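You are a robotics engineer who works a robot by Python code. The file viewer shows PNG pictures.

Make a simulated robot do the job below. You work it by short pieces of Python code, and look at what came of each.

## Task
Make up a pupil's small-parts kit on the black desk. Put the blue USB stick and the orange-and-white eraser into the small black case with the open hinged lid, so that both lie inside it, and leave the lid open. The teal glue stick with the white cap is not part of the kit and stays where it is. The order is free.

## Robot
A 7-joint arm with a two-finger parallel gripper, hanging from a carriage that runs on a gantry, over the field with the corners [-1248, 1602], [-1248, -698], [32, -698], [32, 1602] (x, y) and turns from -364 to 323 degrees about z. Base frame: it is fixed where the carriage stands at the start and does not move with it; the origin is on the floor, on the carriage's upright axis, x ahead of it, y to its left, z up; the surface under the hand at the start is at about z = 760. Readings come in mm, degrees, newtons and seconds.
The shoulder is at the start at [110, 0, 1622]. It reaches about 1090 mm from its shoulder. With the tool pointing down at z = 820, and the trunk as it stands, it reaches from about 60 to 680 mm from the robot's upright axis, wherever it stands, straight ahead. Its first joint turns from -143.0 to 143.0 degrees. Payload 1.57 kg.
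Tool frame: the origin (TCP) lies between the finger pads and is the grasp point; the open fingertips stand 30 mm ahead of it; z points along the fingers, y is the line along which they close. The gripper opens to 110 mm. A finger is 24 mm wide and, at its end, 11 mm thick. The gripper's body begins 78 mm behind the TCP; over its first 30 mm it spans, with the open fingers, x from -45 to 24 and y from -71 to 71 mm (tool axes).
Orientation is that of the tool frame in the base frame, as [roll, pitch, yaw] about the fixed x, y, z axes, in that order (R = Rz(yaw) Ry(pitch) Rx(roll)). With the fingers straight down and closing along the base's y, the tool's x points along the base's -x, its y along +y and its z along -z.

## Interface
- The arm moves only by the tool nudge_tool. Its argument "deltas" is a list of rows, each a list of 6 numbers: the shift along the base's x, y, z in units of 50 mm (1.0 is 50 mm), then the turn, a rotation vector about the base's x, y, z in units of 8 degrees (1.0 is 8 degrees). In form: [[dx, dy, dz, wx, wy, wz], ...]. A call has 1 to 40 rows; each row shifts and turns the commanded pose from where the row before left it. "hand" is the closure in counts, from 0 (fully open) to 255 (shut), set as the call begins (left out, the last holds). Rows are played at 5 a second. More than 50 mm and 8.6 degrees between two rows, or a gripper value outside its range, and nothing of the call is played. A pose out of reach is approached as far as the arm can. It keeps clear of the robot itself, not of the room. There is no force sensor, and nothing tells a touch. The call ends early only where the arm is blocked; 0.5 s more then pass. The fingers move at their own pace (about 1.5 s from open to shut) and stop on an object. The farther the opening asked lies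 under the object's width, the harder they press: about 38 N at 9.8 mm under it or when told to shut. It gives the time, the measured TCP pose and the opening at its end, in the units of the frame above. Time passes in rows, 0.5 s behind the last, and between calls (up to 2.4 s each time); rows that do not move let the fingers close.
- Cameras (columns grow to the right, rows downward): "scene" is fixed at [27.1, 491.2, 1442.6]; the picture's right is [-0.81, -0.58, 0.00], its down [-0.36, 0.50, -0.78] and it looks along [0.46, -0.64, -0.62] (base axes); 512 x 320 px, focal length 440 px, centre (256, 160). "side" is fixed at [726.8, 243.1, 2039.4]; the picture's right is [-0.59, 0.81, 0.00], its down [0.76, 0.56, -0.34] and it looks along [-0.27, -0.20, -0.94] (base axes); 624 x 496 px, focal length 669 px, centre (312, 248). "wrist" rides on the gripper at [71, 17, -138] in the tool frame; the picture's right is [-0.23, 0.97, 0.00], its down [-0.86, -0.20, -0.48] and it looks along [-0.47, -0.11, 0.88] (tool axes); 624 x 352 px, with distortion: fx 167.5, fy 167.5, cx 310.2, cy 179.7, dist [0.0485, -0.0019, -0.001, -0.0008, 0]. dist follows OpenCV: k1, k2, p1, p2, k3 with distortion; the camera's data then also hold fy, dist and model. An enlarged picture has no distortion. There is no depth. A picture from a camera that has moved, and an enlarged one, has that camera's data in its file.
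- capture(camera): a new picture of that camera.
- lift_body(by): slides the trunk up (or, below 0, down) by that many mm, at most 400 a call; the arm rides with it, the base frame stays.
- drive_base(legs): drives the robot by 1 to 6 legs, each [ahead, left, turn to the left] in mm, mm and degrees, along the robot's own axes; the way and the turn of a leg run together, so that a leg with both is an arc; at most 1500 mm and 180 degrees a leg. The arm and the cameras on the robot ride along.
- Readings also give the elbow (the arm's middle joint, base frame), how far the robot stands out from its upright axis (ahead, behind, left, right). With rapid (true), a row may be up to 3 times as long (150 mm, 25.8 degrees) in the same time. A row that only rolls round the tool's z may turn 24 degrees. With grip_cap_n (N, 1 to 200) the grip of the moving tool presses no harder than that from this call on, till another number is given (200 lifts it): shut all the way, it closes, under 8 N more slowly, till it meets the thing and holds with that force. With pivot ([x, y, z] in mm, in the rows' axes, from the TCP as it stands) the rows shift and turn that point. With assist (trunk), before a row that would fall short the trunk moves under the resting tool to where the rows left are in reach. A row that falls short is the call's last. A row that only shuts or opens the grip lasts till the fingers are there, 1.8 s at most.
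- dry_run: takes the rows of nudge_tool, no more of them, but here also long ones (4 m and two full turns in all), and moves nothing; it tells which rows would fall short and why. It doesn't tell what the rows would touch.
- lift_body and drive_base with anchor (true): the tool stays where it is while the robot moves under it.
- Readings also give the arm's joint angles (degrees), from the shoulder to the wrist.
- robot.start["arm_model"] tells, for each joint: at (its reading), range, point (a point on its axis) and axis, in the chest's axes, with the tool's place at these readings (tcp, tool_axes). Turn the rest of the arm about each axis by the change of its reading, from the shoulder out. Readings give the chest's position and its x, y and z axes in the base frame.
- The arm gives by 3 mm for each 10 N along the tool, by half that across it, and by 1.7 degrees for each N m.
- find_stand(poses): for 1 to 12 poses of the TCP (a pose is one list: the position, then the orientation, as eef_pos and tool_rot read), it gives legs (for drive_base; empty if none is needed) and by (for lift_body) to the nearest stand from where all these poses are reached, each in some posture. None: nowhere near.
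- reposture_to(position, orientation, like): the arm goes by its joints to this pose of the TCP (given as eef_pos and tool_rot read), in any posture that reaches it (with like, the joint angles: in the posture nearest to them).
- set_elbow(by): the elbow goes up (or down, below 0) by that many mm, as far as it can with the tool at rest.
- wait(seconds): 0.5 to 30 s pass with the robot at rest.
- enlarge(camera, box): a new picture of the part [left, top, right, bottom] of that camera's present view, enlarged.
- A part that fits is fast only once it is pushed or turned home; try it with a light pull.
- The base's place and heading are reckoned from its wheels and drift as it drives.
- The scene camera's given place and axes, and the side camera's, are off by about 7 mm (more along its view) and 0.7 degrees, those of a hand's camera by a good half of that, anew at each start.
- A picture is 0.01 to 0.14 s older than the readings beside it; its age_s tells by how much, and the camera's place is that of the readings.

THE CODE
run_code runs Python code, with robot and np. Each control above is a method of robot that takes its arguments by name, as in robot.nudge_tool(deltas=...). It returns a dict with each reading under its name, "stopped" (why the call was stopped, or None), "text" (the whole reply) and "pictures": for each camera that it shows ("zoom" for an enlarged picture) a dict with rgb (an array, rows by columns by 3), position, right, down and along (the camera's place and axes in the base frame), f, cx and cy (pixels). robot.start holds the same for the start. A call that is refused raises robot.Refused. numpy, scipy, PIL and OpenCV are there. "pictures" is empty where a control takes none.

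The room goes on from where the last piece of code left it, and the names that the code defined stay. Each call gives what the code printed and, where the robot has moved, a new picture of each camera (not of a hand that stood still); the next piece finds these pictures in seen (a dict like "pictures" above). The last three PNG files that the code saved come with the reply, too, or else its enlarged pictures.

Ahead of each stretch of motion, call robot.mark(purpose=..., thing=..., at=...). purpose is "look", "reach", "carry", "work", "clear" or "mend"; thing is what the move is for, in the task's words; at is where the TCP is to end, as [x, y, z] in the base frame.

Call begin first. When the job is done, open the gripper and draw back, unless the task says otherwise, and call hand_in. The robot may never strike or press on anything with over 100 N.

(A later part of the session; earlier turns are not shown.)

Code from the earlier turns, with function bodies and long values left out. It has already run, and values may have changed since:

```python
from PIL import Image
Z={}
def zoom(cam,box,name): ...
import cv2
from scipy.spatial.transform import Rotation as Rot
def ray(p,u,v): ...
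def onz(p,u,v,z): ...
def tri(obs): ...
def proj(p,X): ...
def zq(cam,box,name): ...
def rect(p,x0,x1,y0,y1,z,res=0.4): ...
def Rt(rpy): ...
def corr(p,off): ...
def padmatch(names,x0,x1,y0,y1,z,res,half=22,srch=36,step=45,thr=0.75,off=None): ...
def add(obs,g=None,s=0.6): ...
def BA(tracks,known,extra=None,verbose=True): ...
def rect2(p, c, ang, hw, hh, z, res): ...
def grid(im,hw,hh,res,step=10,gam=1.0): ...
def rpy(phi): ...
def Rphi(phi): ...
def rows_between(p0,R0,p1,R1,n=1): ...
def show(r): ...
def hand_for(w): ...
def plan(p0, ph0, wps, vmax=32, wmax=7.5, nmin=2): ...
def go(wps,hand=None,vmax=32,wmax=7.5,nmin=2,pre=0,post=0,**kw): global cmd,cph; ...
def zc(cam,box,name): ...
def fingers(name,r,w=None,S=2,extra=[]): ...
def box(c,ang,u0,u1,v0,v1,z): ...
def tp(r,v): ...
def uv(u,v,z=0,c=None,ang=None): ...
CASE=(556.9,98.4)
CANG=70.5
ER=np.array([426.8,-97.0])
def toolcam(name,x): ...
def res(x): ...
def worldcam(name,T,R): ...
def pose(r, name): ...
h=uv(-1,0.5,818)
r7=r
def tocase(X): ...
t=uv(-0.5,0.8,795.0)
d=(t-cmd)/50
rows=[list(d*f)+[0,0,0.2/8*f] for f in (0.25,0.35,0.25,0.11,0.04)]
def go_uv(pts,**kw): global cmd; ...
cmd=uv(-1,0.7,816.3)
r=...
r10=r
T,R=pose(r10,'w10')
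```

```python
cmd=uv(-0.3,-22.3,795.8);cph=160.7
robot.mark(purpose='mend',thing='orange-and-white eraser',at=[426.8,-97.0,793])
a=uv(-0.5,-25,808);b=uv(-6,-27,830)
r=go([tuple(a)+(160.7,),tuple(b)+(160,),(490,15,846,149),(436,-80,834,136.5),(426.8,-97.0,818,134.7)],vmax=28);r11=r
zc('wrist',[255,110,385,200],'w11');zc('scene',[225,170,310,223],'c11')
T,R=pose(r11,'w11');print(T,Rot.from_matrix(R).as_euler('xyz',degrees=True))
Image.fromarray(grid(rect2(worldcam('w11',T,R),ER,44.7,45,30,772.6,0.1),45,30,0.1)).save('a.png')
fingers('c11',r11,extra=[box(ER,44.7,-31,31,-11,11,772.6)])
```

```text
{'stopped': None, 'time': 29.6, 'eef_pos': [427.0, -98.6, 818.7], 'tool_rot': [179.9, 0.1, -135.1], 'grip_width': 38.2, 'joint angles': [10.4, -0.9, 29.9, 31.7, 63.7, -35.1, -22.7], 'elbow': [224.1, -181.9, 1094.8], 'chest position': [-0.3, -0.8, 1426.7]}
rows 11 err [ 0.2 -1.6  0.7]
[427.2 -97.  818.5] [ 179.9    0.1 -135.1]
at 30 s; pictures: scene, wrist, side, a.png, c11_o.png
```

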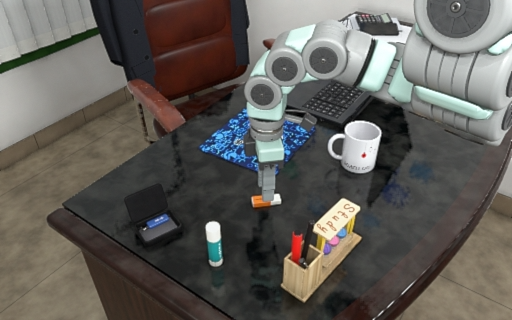

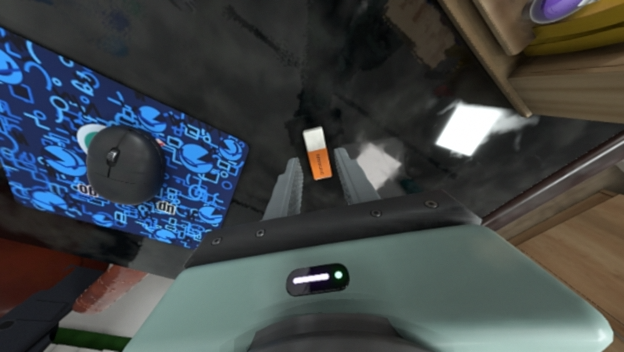

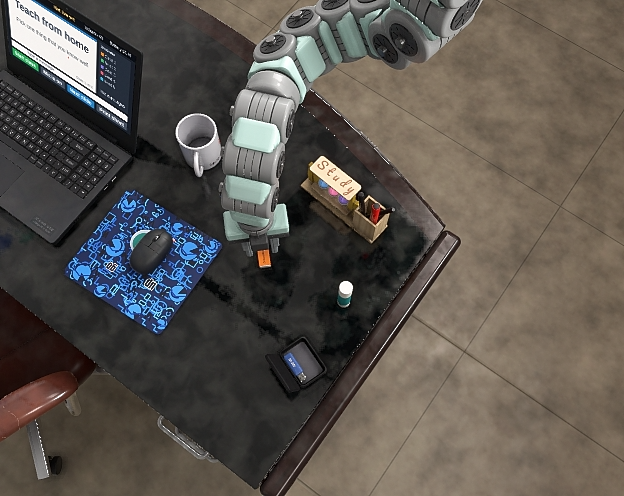

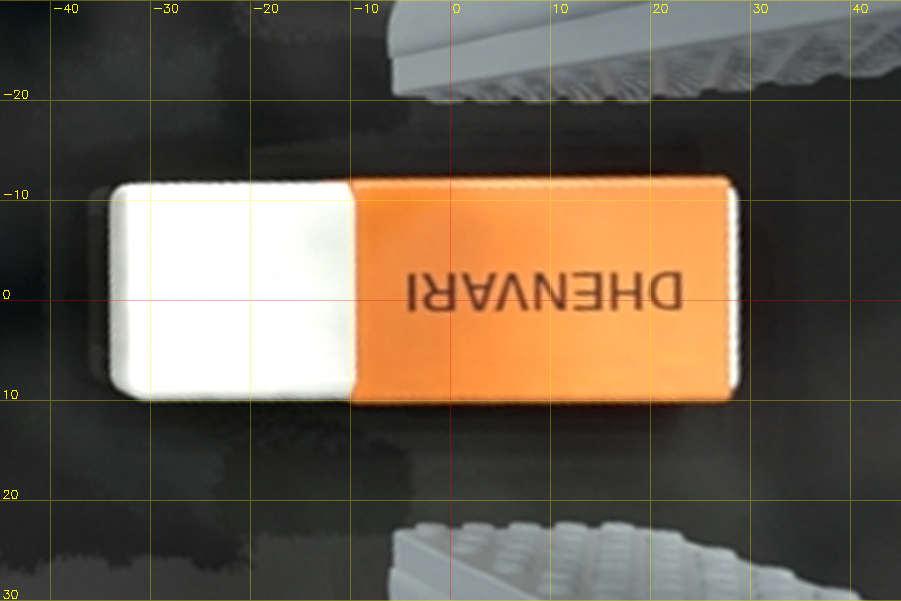

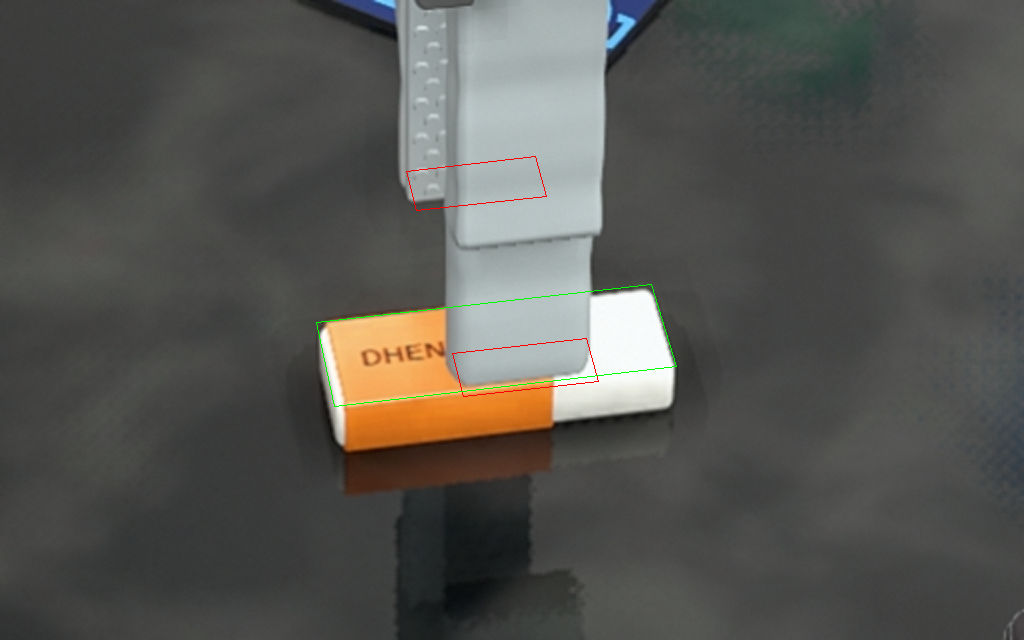

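```python
cmd=T.copy();cph=134.9
robot.mark(purpose='mend',thing='orange-and-white eraser',at=[425.3,-97.1,793.5])
t=np.array([425.3,-97.1,793.6]);d=(t-cmd)/50
r=robot.nudge_tool(deltas=[list(d*f)+[0,0,-0.2/8*f] for f in (0.25,0.38,0.26,0.11)]);show(r);cmd=t;cph=134.7
if r['stopped'] is None:
    r=robot.nudge_tool(deltas=[[0]*6],hand=hand_for(17));show(r);r12=r
    zc('wrist',[255,110,385,200],'w12');zc('scene',[225,175,310,228],'c12')
    if 19.5<r['grip_width']<23.5:
        robot.mark(purpose='carry',thing='orange-and-white eraser',at=uv(1,-10.3,809).round(1).tolist())
        h=uv(1,-10.3,820)
        r=go([(431,-88,812,135.5),(485,0,826,147),(537,84,825,159),(h[0],h[1],h[2],160.5)],vmax=25);r13=r
        zc('wrist',[255,110,385,200],'w13');zc('scene',[110,175,196,252],'c13')
        T,R=pose(r13,'w13');print('tip centre in case',tocase(T+R@[0,0,30]),Rot.from_matrix(R).as_euler('xyz',degrees=True))
        Image.fromarray(np.hstack([Z['w12']['rgb'],Z['w13']['rgb']])).save('b.png')
        Image.fromarray(grid(rect2(worldcam('w13',T,R),CASE,70.5,60,50,777.7,0.125),60,50,0.125,gam=0.6)).save('a.png')
        Image.fromarray(cv2.resize(np.hstack([Z['c12']['rgb'],Z['c13']['rgb']]),None,fx=1.5,fy=1.5,interpolation=cv2.INTER_CUBIC)).save('c.png')
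```

```text
{'stopped': None, 'time': 30.7, 'eef_pos': [425.0, -96.5, 793.5], 'tool_rot': [180.0, 0.1, -135.1], 'grip_width': 38.2, 'joint angles': [5.9, -1.8, 29.8, 30.3, 61.0, -33.5, -23.6], 'elbow': [223.8, -177.2, 1081.8], 'chest position': [-0.5, -0.8, 1426.7]}
{'stopped': None, 'time': 31.4, 'eef_pos': [425.2, -96.4, 793.5], 'tool_rot': [180.0, 0.1, -135.6], 'grip_width': 21.0, 'joint angles': [6.0, -1.8, 29.8, 30.4, 60.8, -33.5, -23.2], 'elbow': [223.8, -177.2, 1081.8], 'chest position': [-0.4, -0.8, 1426.7]}
{'stopped': None, 'time': 34.1, 'eef_pos': [546.5, 103.1, 820.1], 'tool_rot': [179.9, 0.2, -109.8], 'grip_width': 21.0, 'joint angles': [-35.4, 4.2, 26.8, 23.5, 54.3, -34.9, -31.4], 'elbow': [376.5, -33.0, 1100.1], 'chest position': [0.4, -0.6, 1428.4]}
rows 11 err [-1.   0.3  0.1]
tip centre in case [  1.5 -11.1 789.5] [ 180.     0.1 -109.7]
at 34 s; pictures: scene, wrist, side, b.png, a.png, c.png
```

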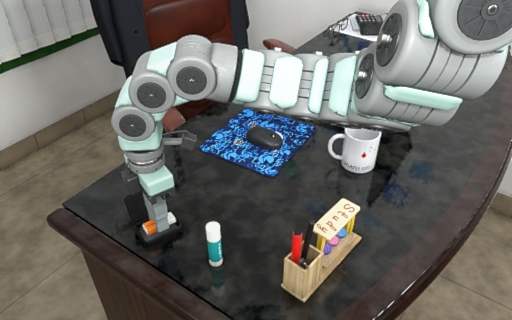

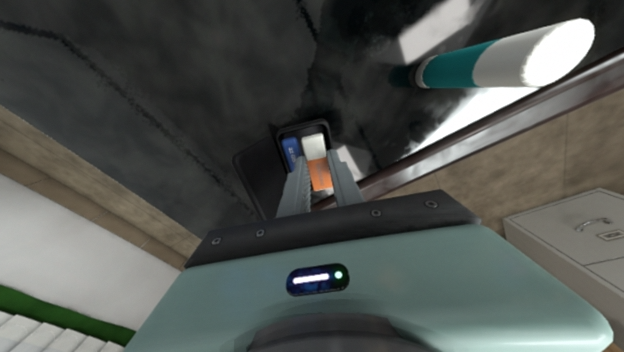

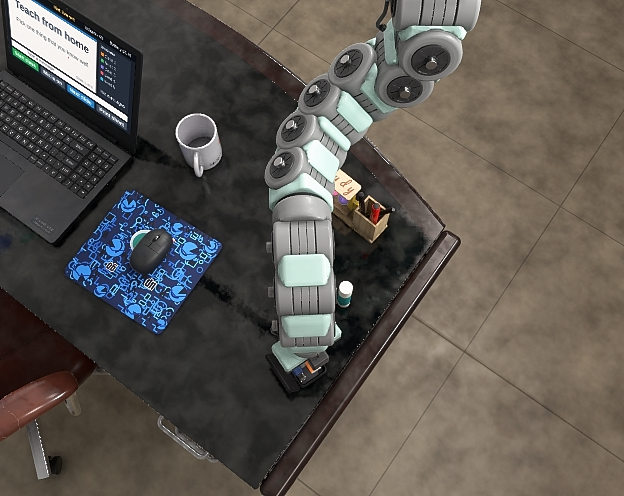

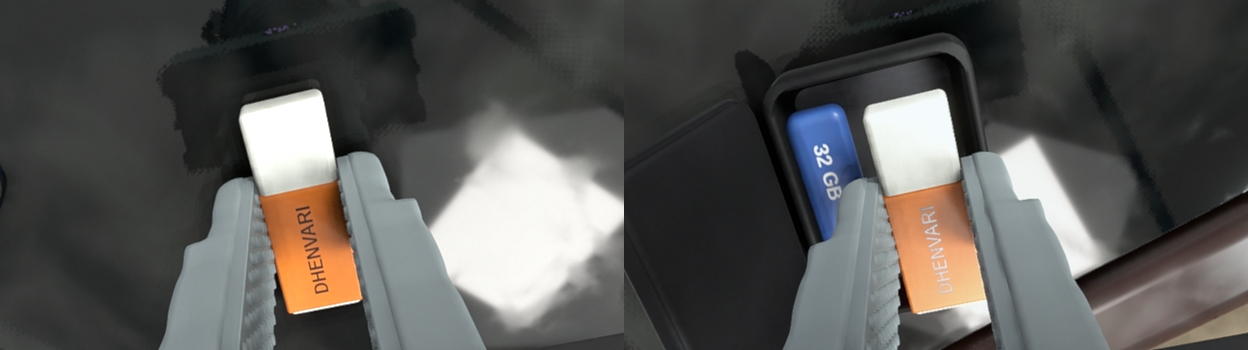

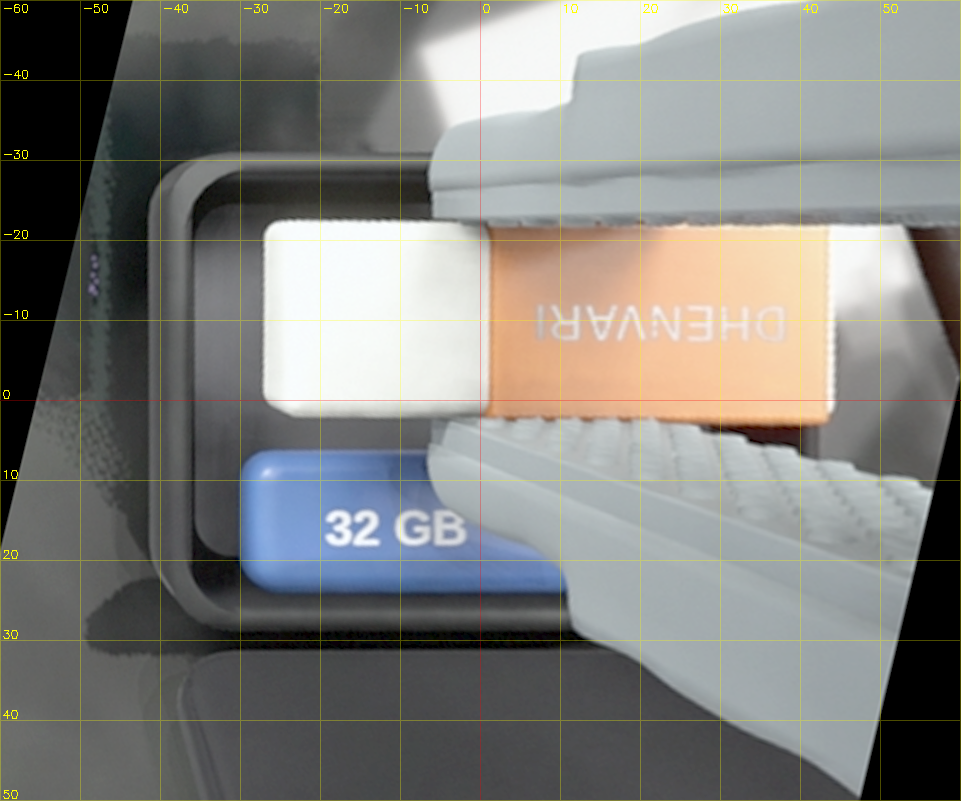

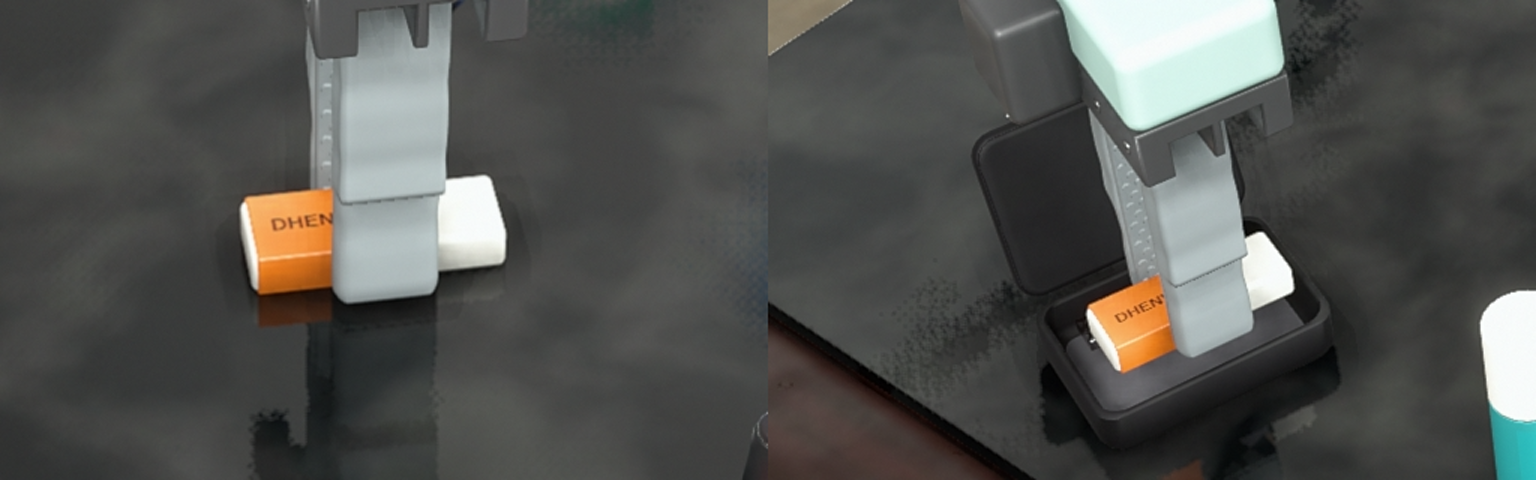

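```python
cmd=uv(1.5,-11.1,819.6)
r=go_uv([(1.4,-11,815.5),(1.3,-10.9,811),(1.2,-10.8,809),(1.2,-10.8,808.4)]);r14=r
zc('scene',[110,175,196,252],'c14');zc('wrist',[255,110,385,200],'w14')
if r['stopped'] is None:
    robot.mark(purpose='clear',thing='orange-and-white eraser',at=uv(0,-12,836).round(1).tolist())
    cph=160.5
    r=go([tuple(uv(0,-12,836))+(160.5,)],hand=hand_for(34),pre=4,vmax=16);r15=r
    zc('scene',[110,175,196,252],'c15');zc('wrist',[255,100,385,190],'w15')
    Image.fromarray(np.hstack([Z['w14']['rgb'],Z['w15']['rgb']])).save('b.png')
    Image.fromarray(cv2.resize(np.hstack([Z['c14']['rgb'],Z['c15']['rgb']]),None,fx=1.5,fy=1.5,interpolation=cv2.INTER_CUBIC)).save('c.png')
```

```text
{'stopped': None, 'time': 35.0, 'eef_pos': [546.7, 102.8, 808.2], 'tool_rot': [179.9, 0.3, -109.7], 'grip_width': 21.0, 'joint angles': [-36.7, 4.0, 26.5, 22.9, 53.3, -34.3, -32.3], 'elbow': [372.9, -30.9, 1089.4], 'chest position': [0.4, -0.5, 1428.4]}
in case [  0.7 -11.1 808.2]
{'stopped': None, 'time': 37.5, 'eef_pos': [546.2, 100.2, 835.7], 'tool_rot': [-180.0, 0.3, -109.8], 'grip_width': 34.3, 'joint angles': [-36.4, 4.0, 29.7, 23.8, 60.6, -34.8, -29.2], 'elbow': [384.3, -41.5, 1111.8], 'chest position': [-1.0, 0.2, 1428.1]}
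rows 7 err [ 0.6 -2.2 -0.3]
at 38 s; pictures: scene, wrist, side, b.png, c.png
```

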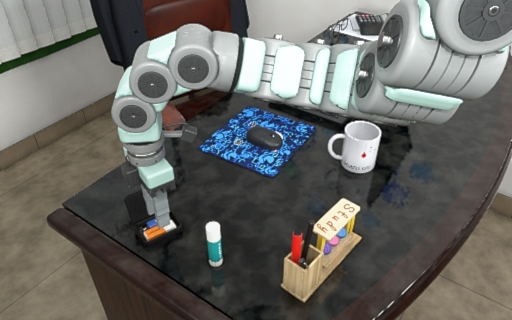

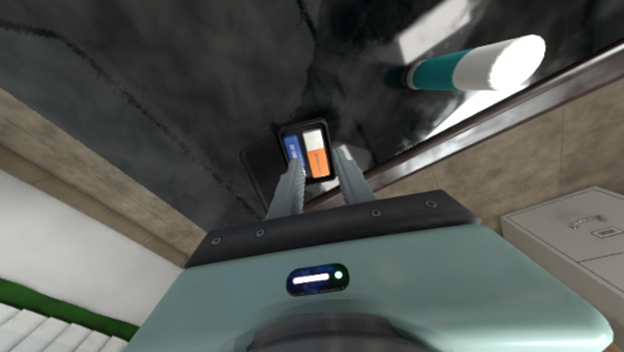

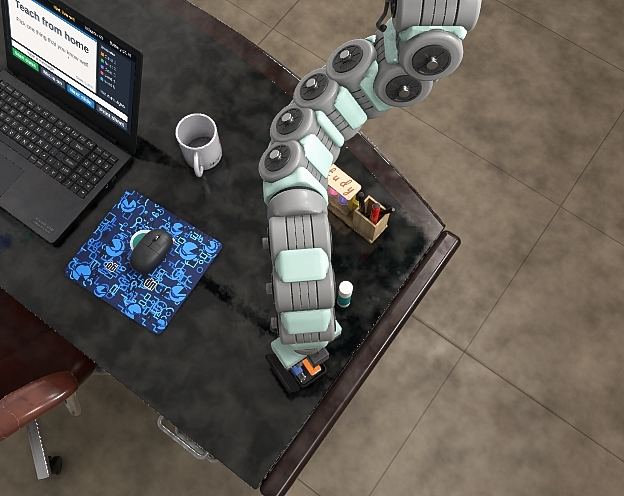

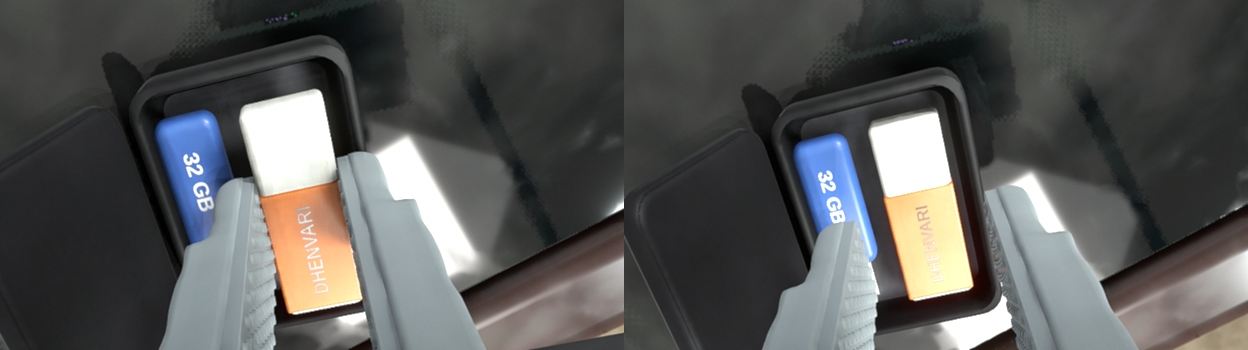

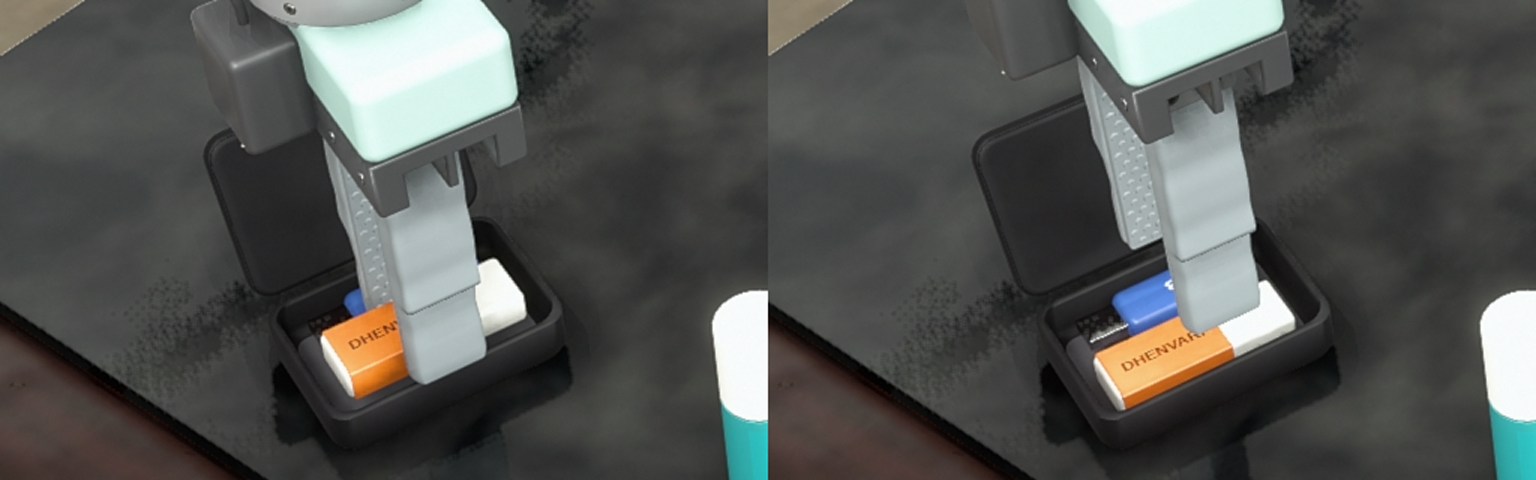

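```python
end=(530,30,950)
wps=[(543,96,890,160.5),end+(160.5,)]
rows,_=plan(cmd,cph,wps,36);print(robot.dry_run(deltas=rows)['text'])
if 'every row' in robot.dry_run(deltas=rows)['text']:
    robot.mark(purpose='clear',thing='small black case',at=list(end))
    r=go(wps,hand=0,vmax=36)
    zc('scene',[110,180,196,252],'cF');zc('side',[256,320,340,403],'sF')
    Image.fromarray(cv2.resize(np.hstack([Z['c_case2']['rgb'],Z['cF']['rgb']]),None,fx=1.5,fy=1.5,interpolation=cv2.INTER_CUBIC)).save('a.png')
    Image.fromarray(np.hstack([Z['s_case2']['rgb'],Z['sF']['rgb']])).save('b.png')
    now=robot.capture(camera='scene')['pictures']['scene']['rgb']
    Image.fromarray(np.hstack([robot.start['pictures']['scene']['rgb'],now])).save('c.png')
```

```text
every row is in reach
{'stopped': None, 'time': 39.2, 'eef_pos': [529.5, 31.8, 948.5], 'tool_rot': [180.0, 0.1, -109.6], 'grip_width': 110.0, 'joint angles': [-13.8, 6.8, 33.2, 29.7, 79.3, -39.7, -26.3], 'elbow': [374.7, -116.7, 1184.2], 'chest position': [0.1, 0.2, 1427.5]}
rows 6 err [-0.5  1.8 -1.5]
at 39 s; pictures: scene, wrist, side, a.png, b.png, c.png
```

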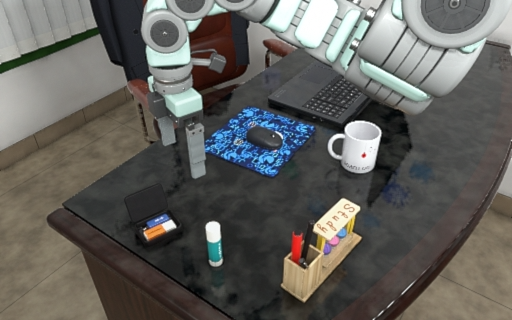

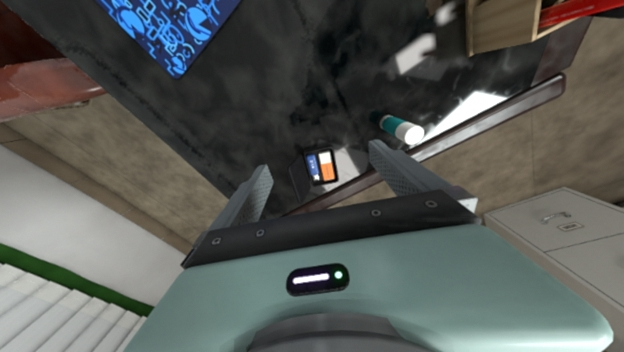

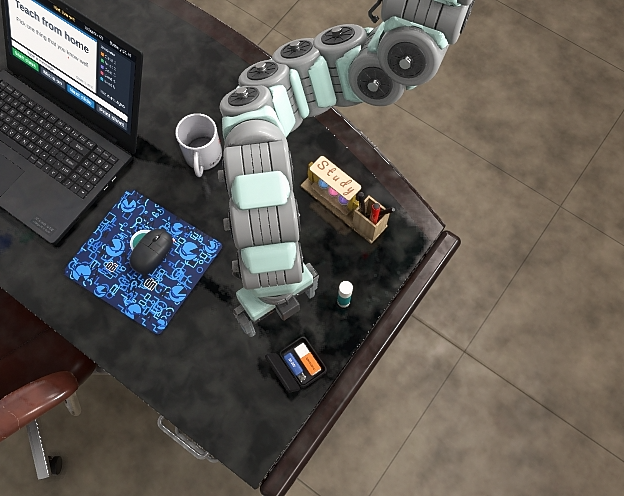

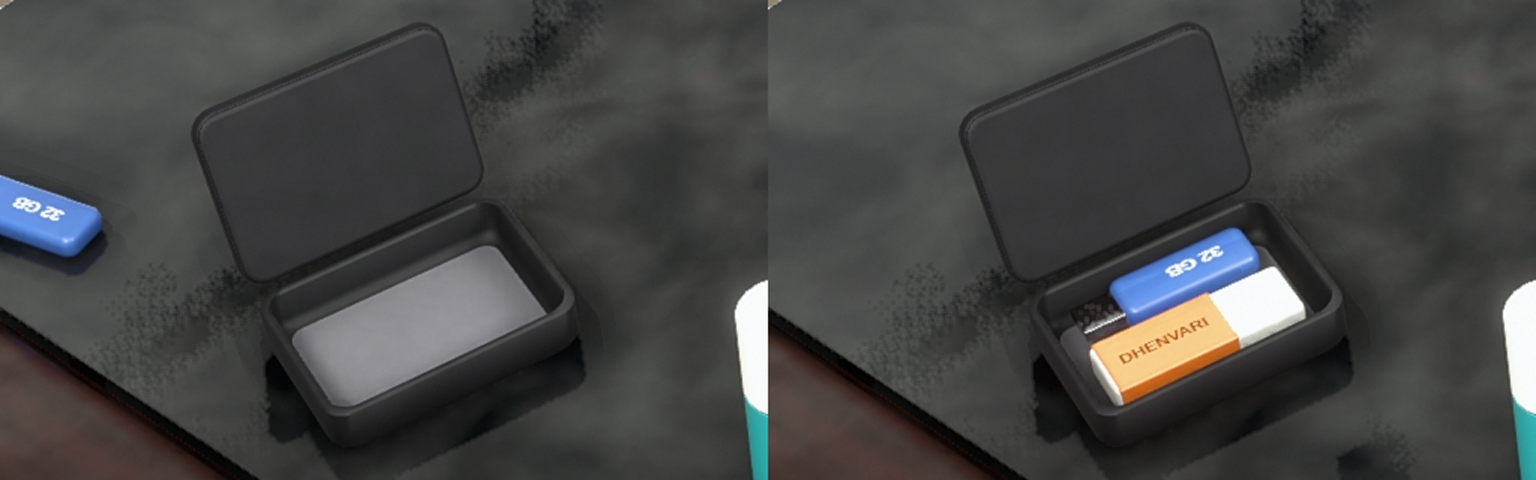

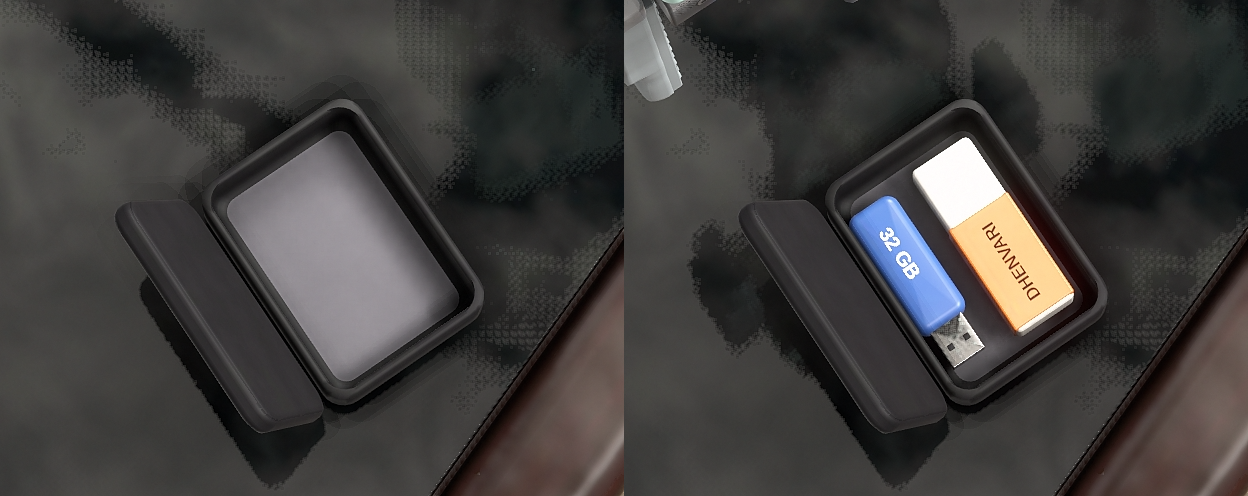

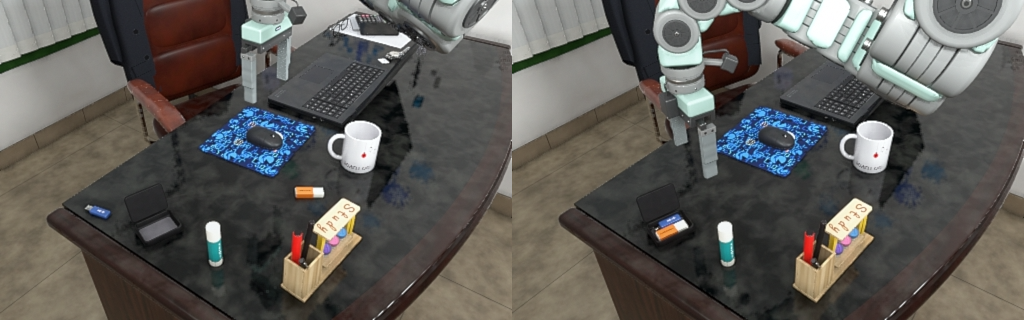

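Request:
hand_in()

```text
Handed in.
```

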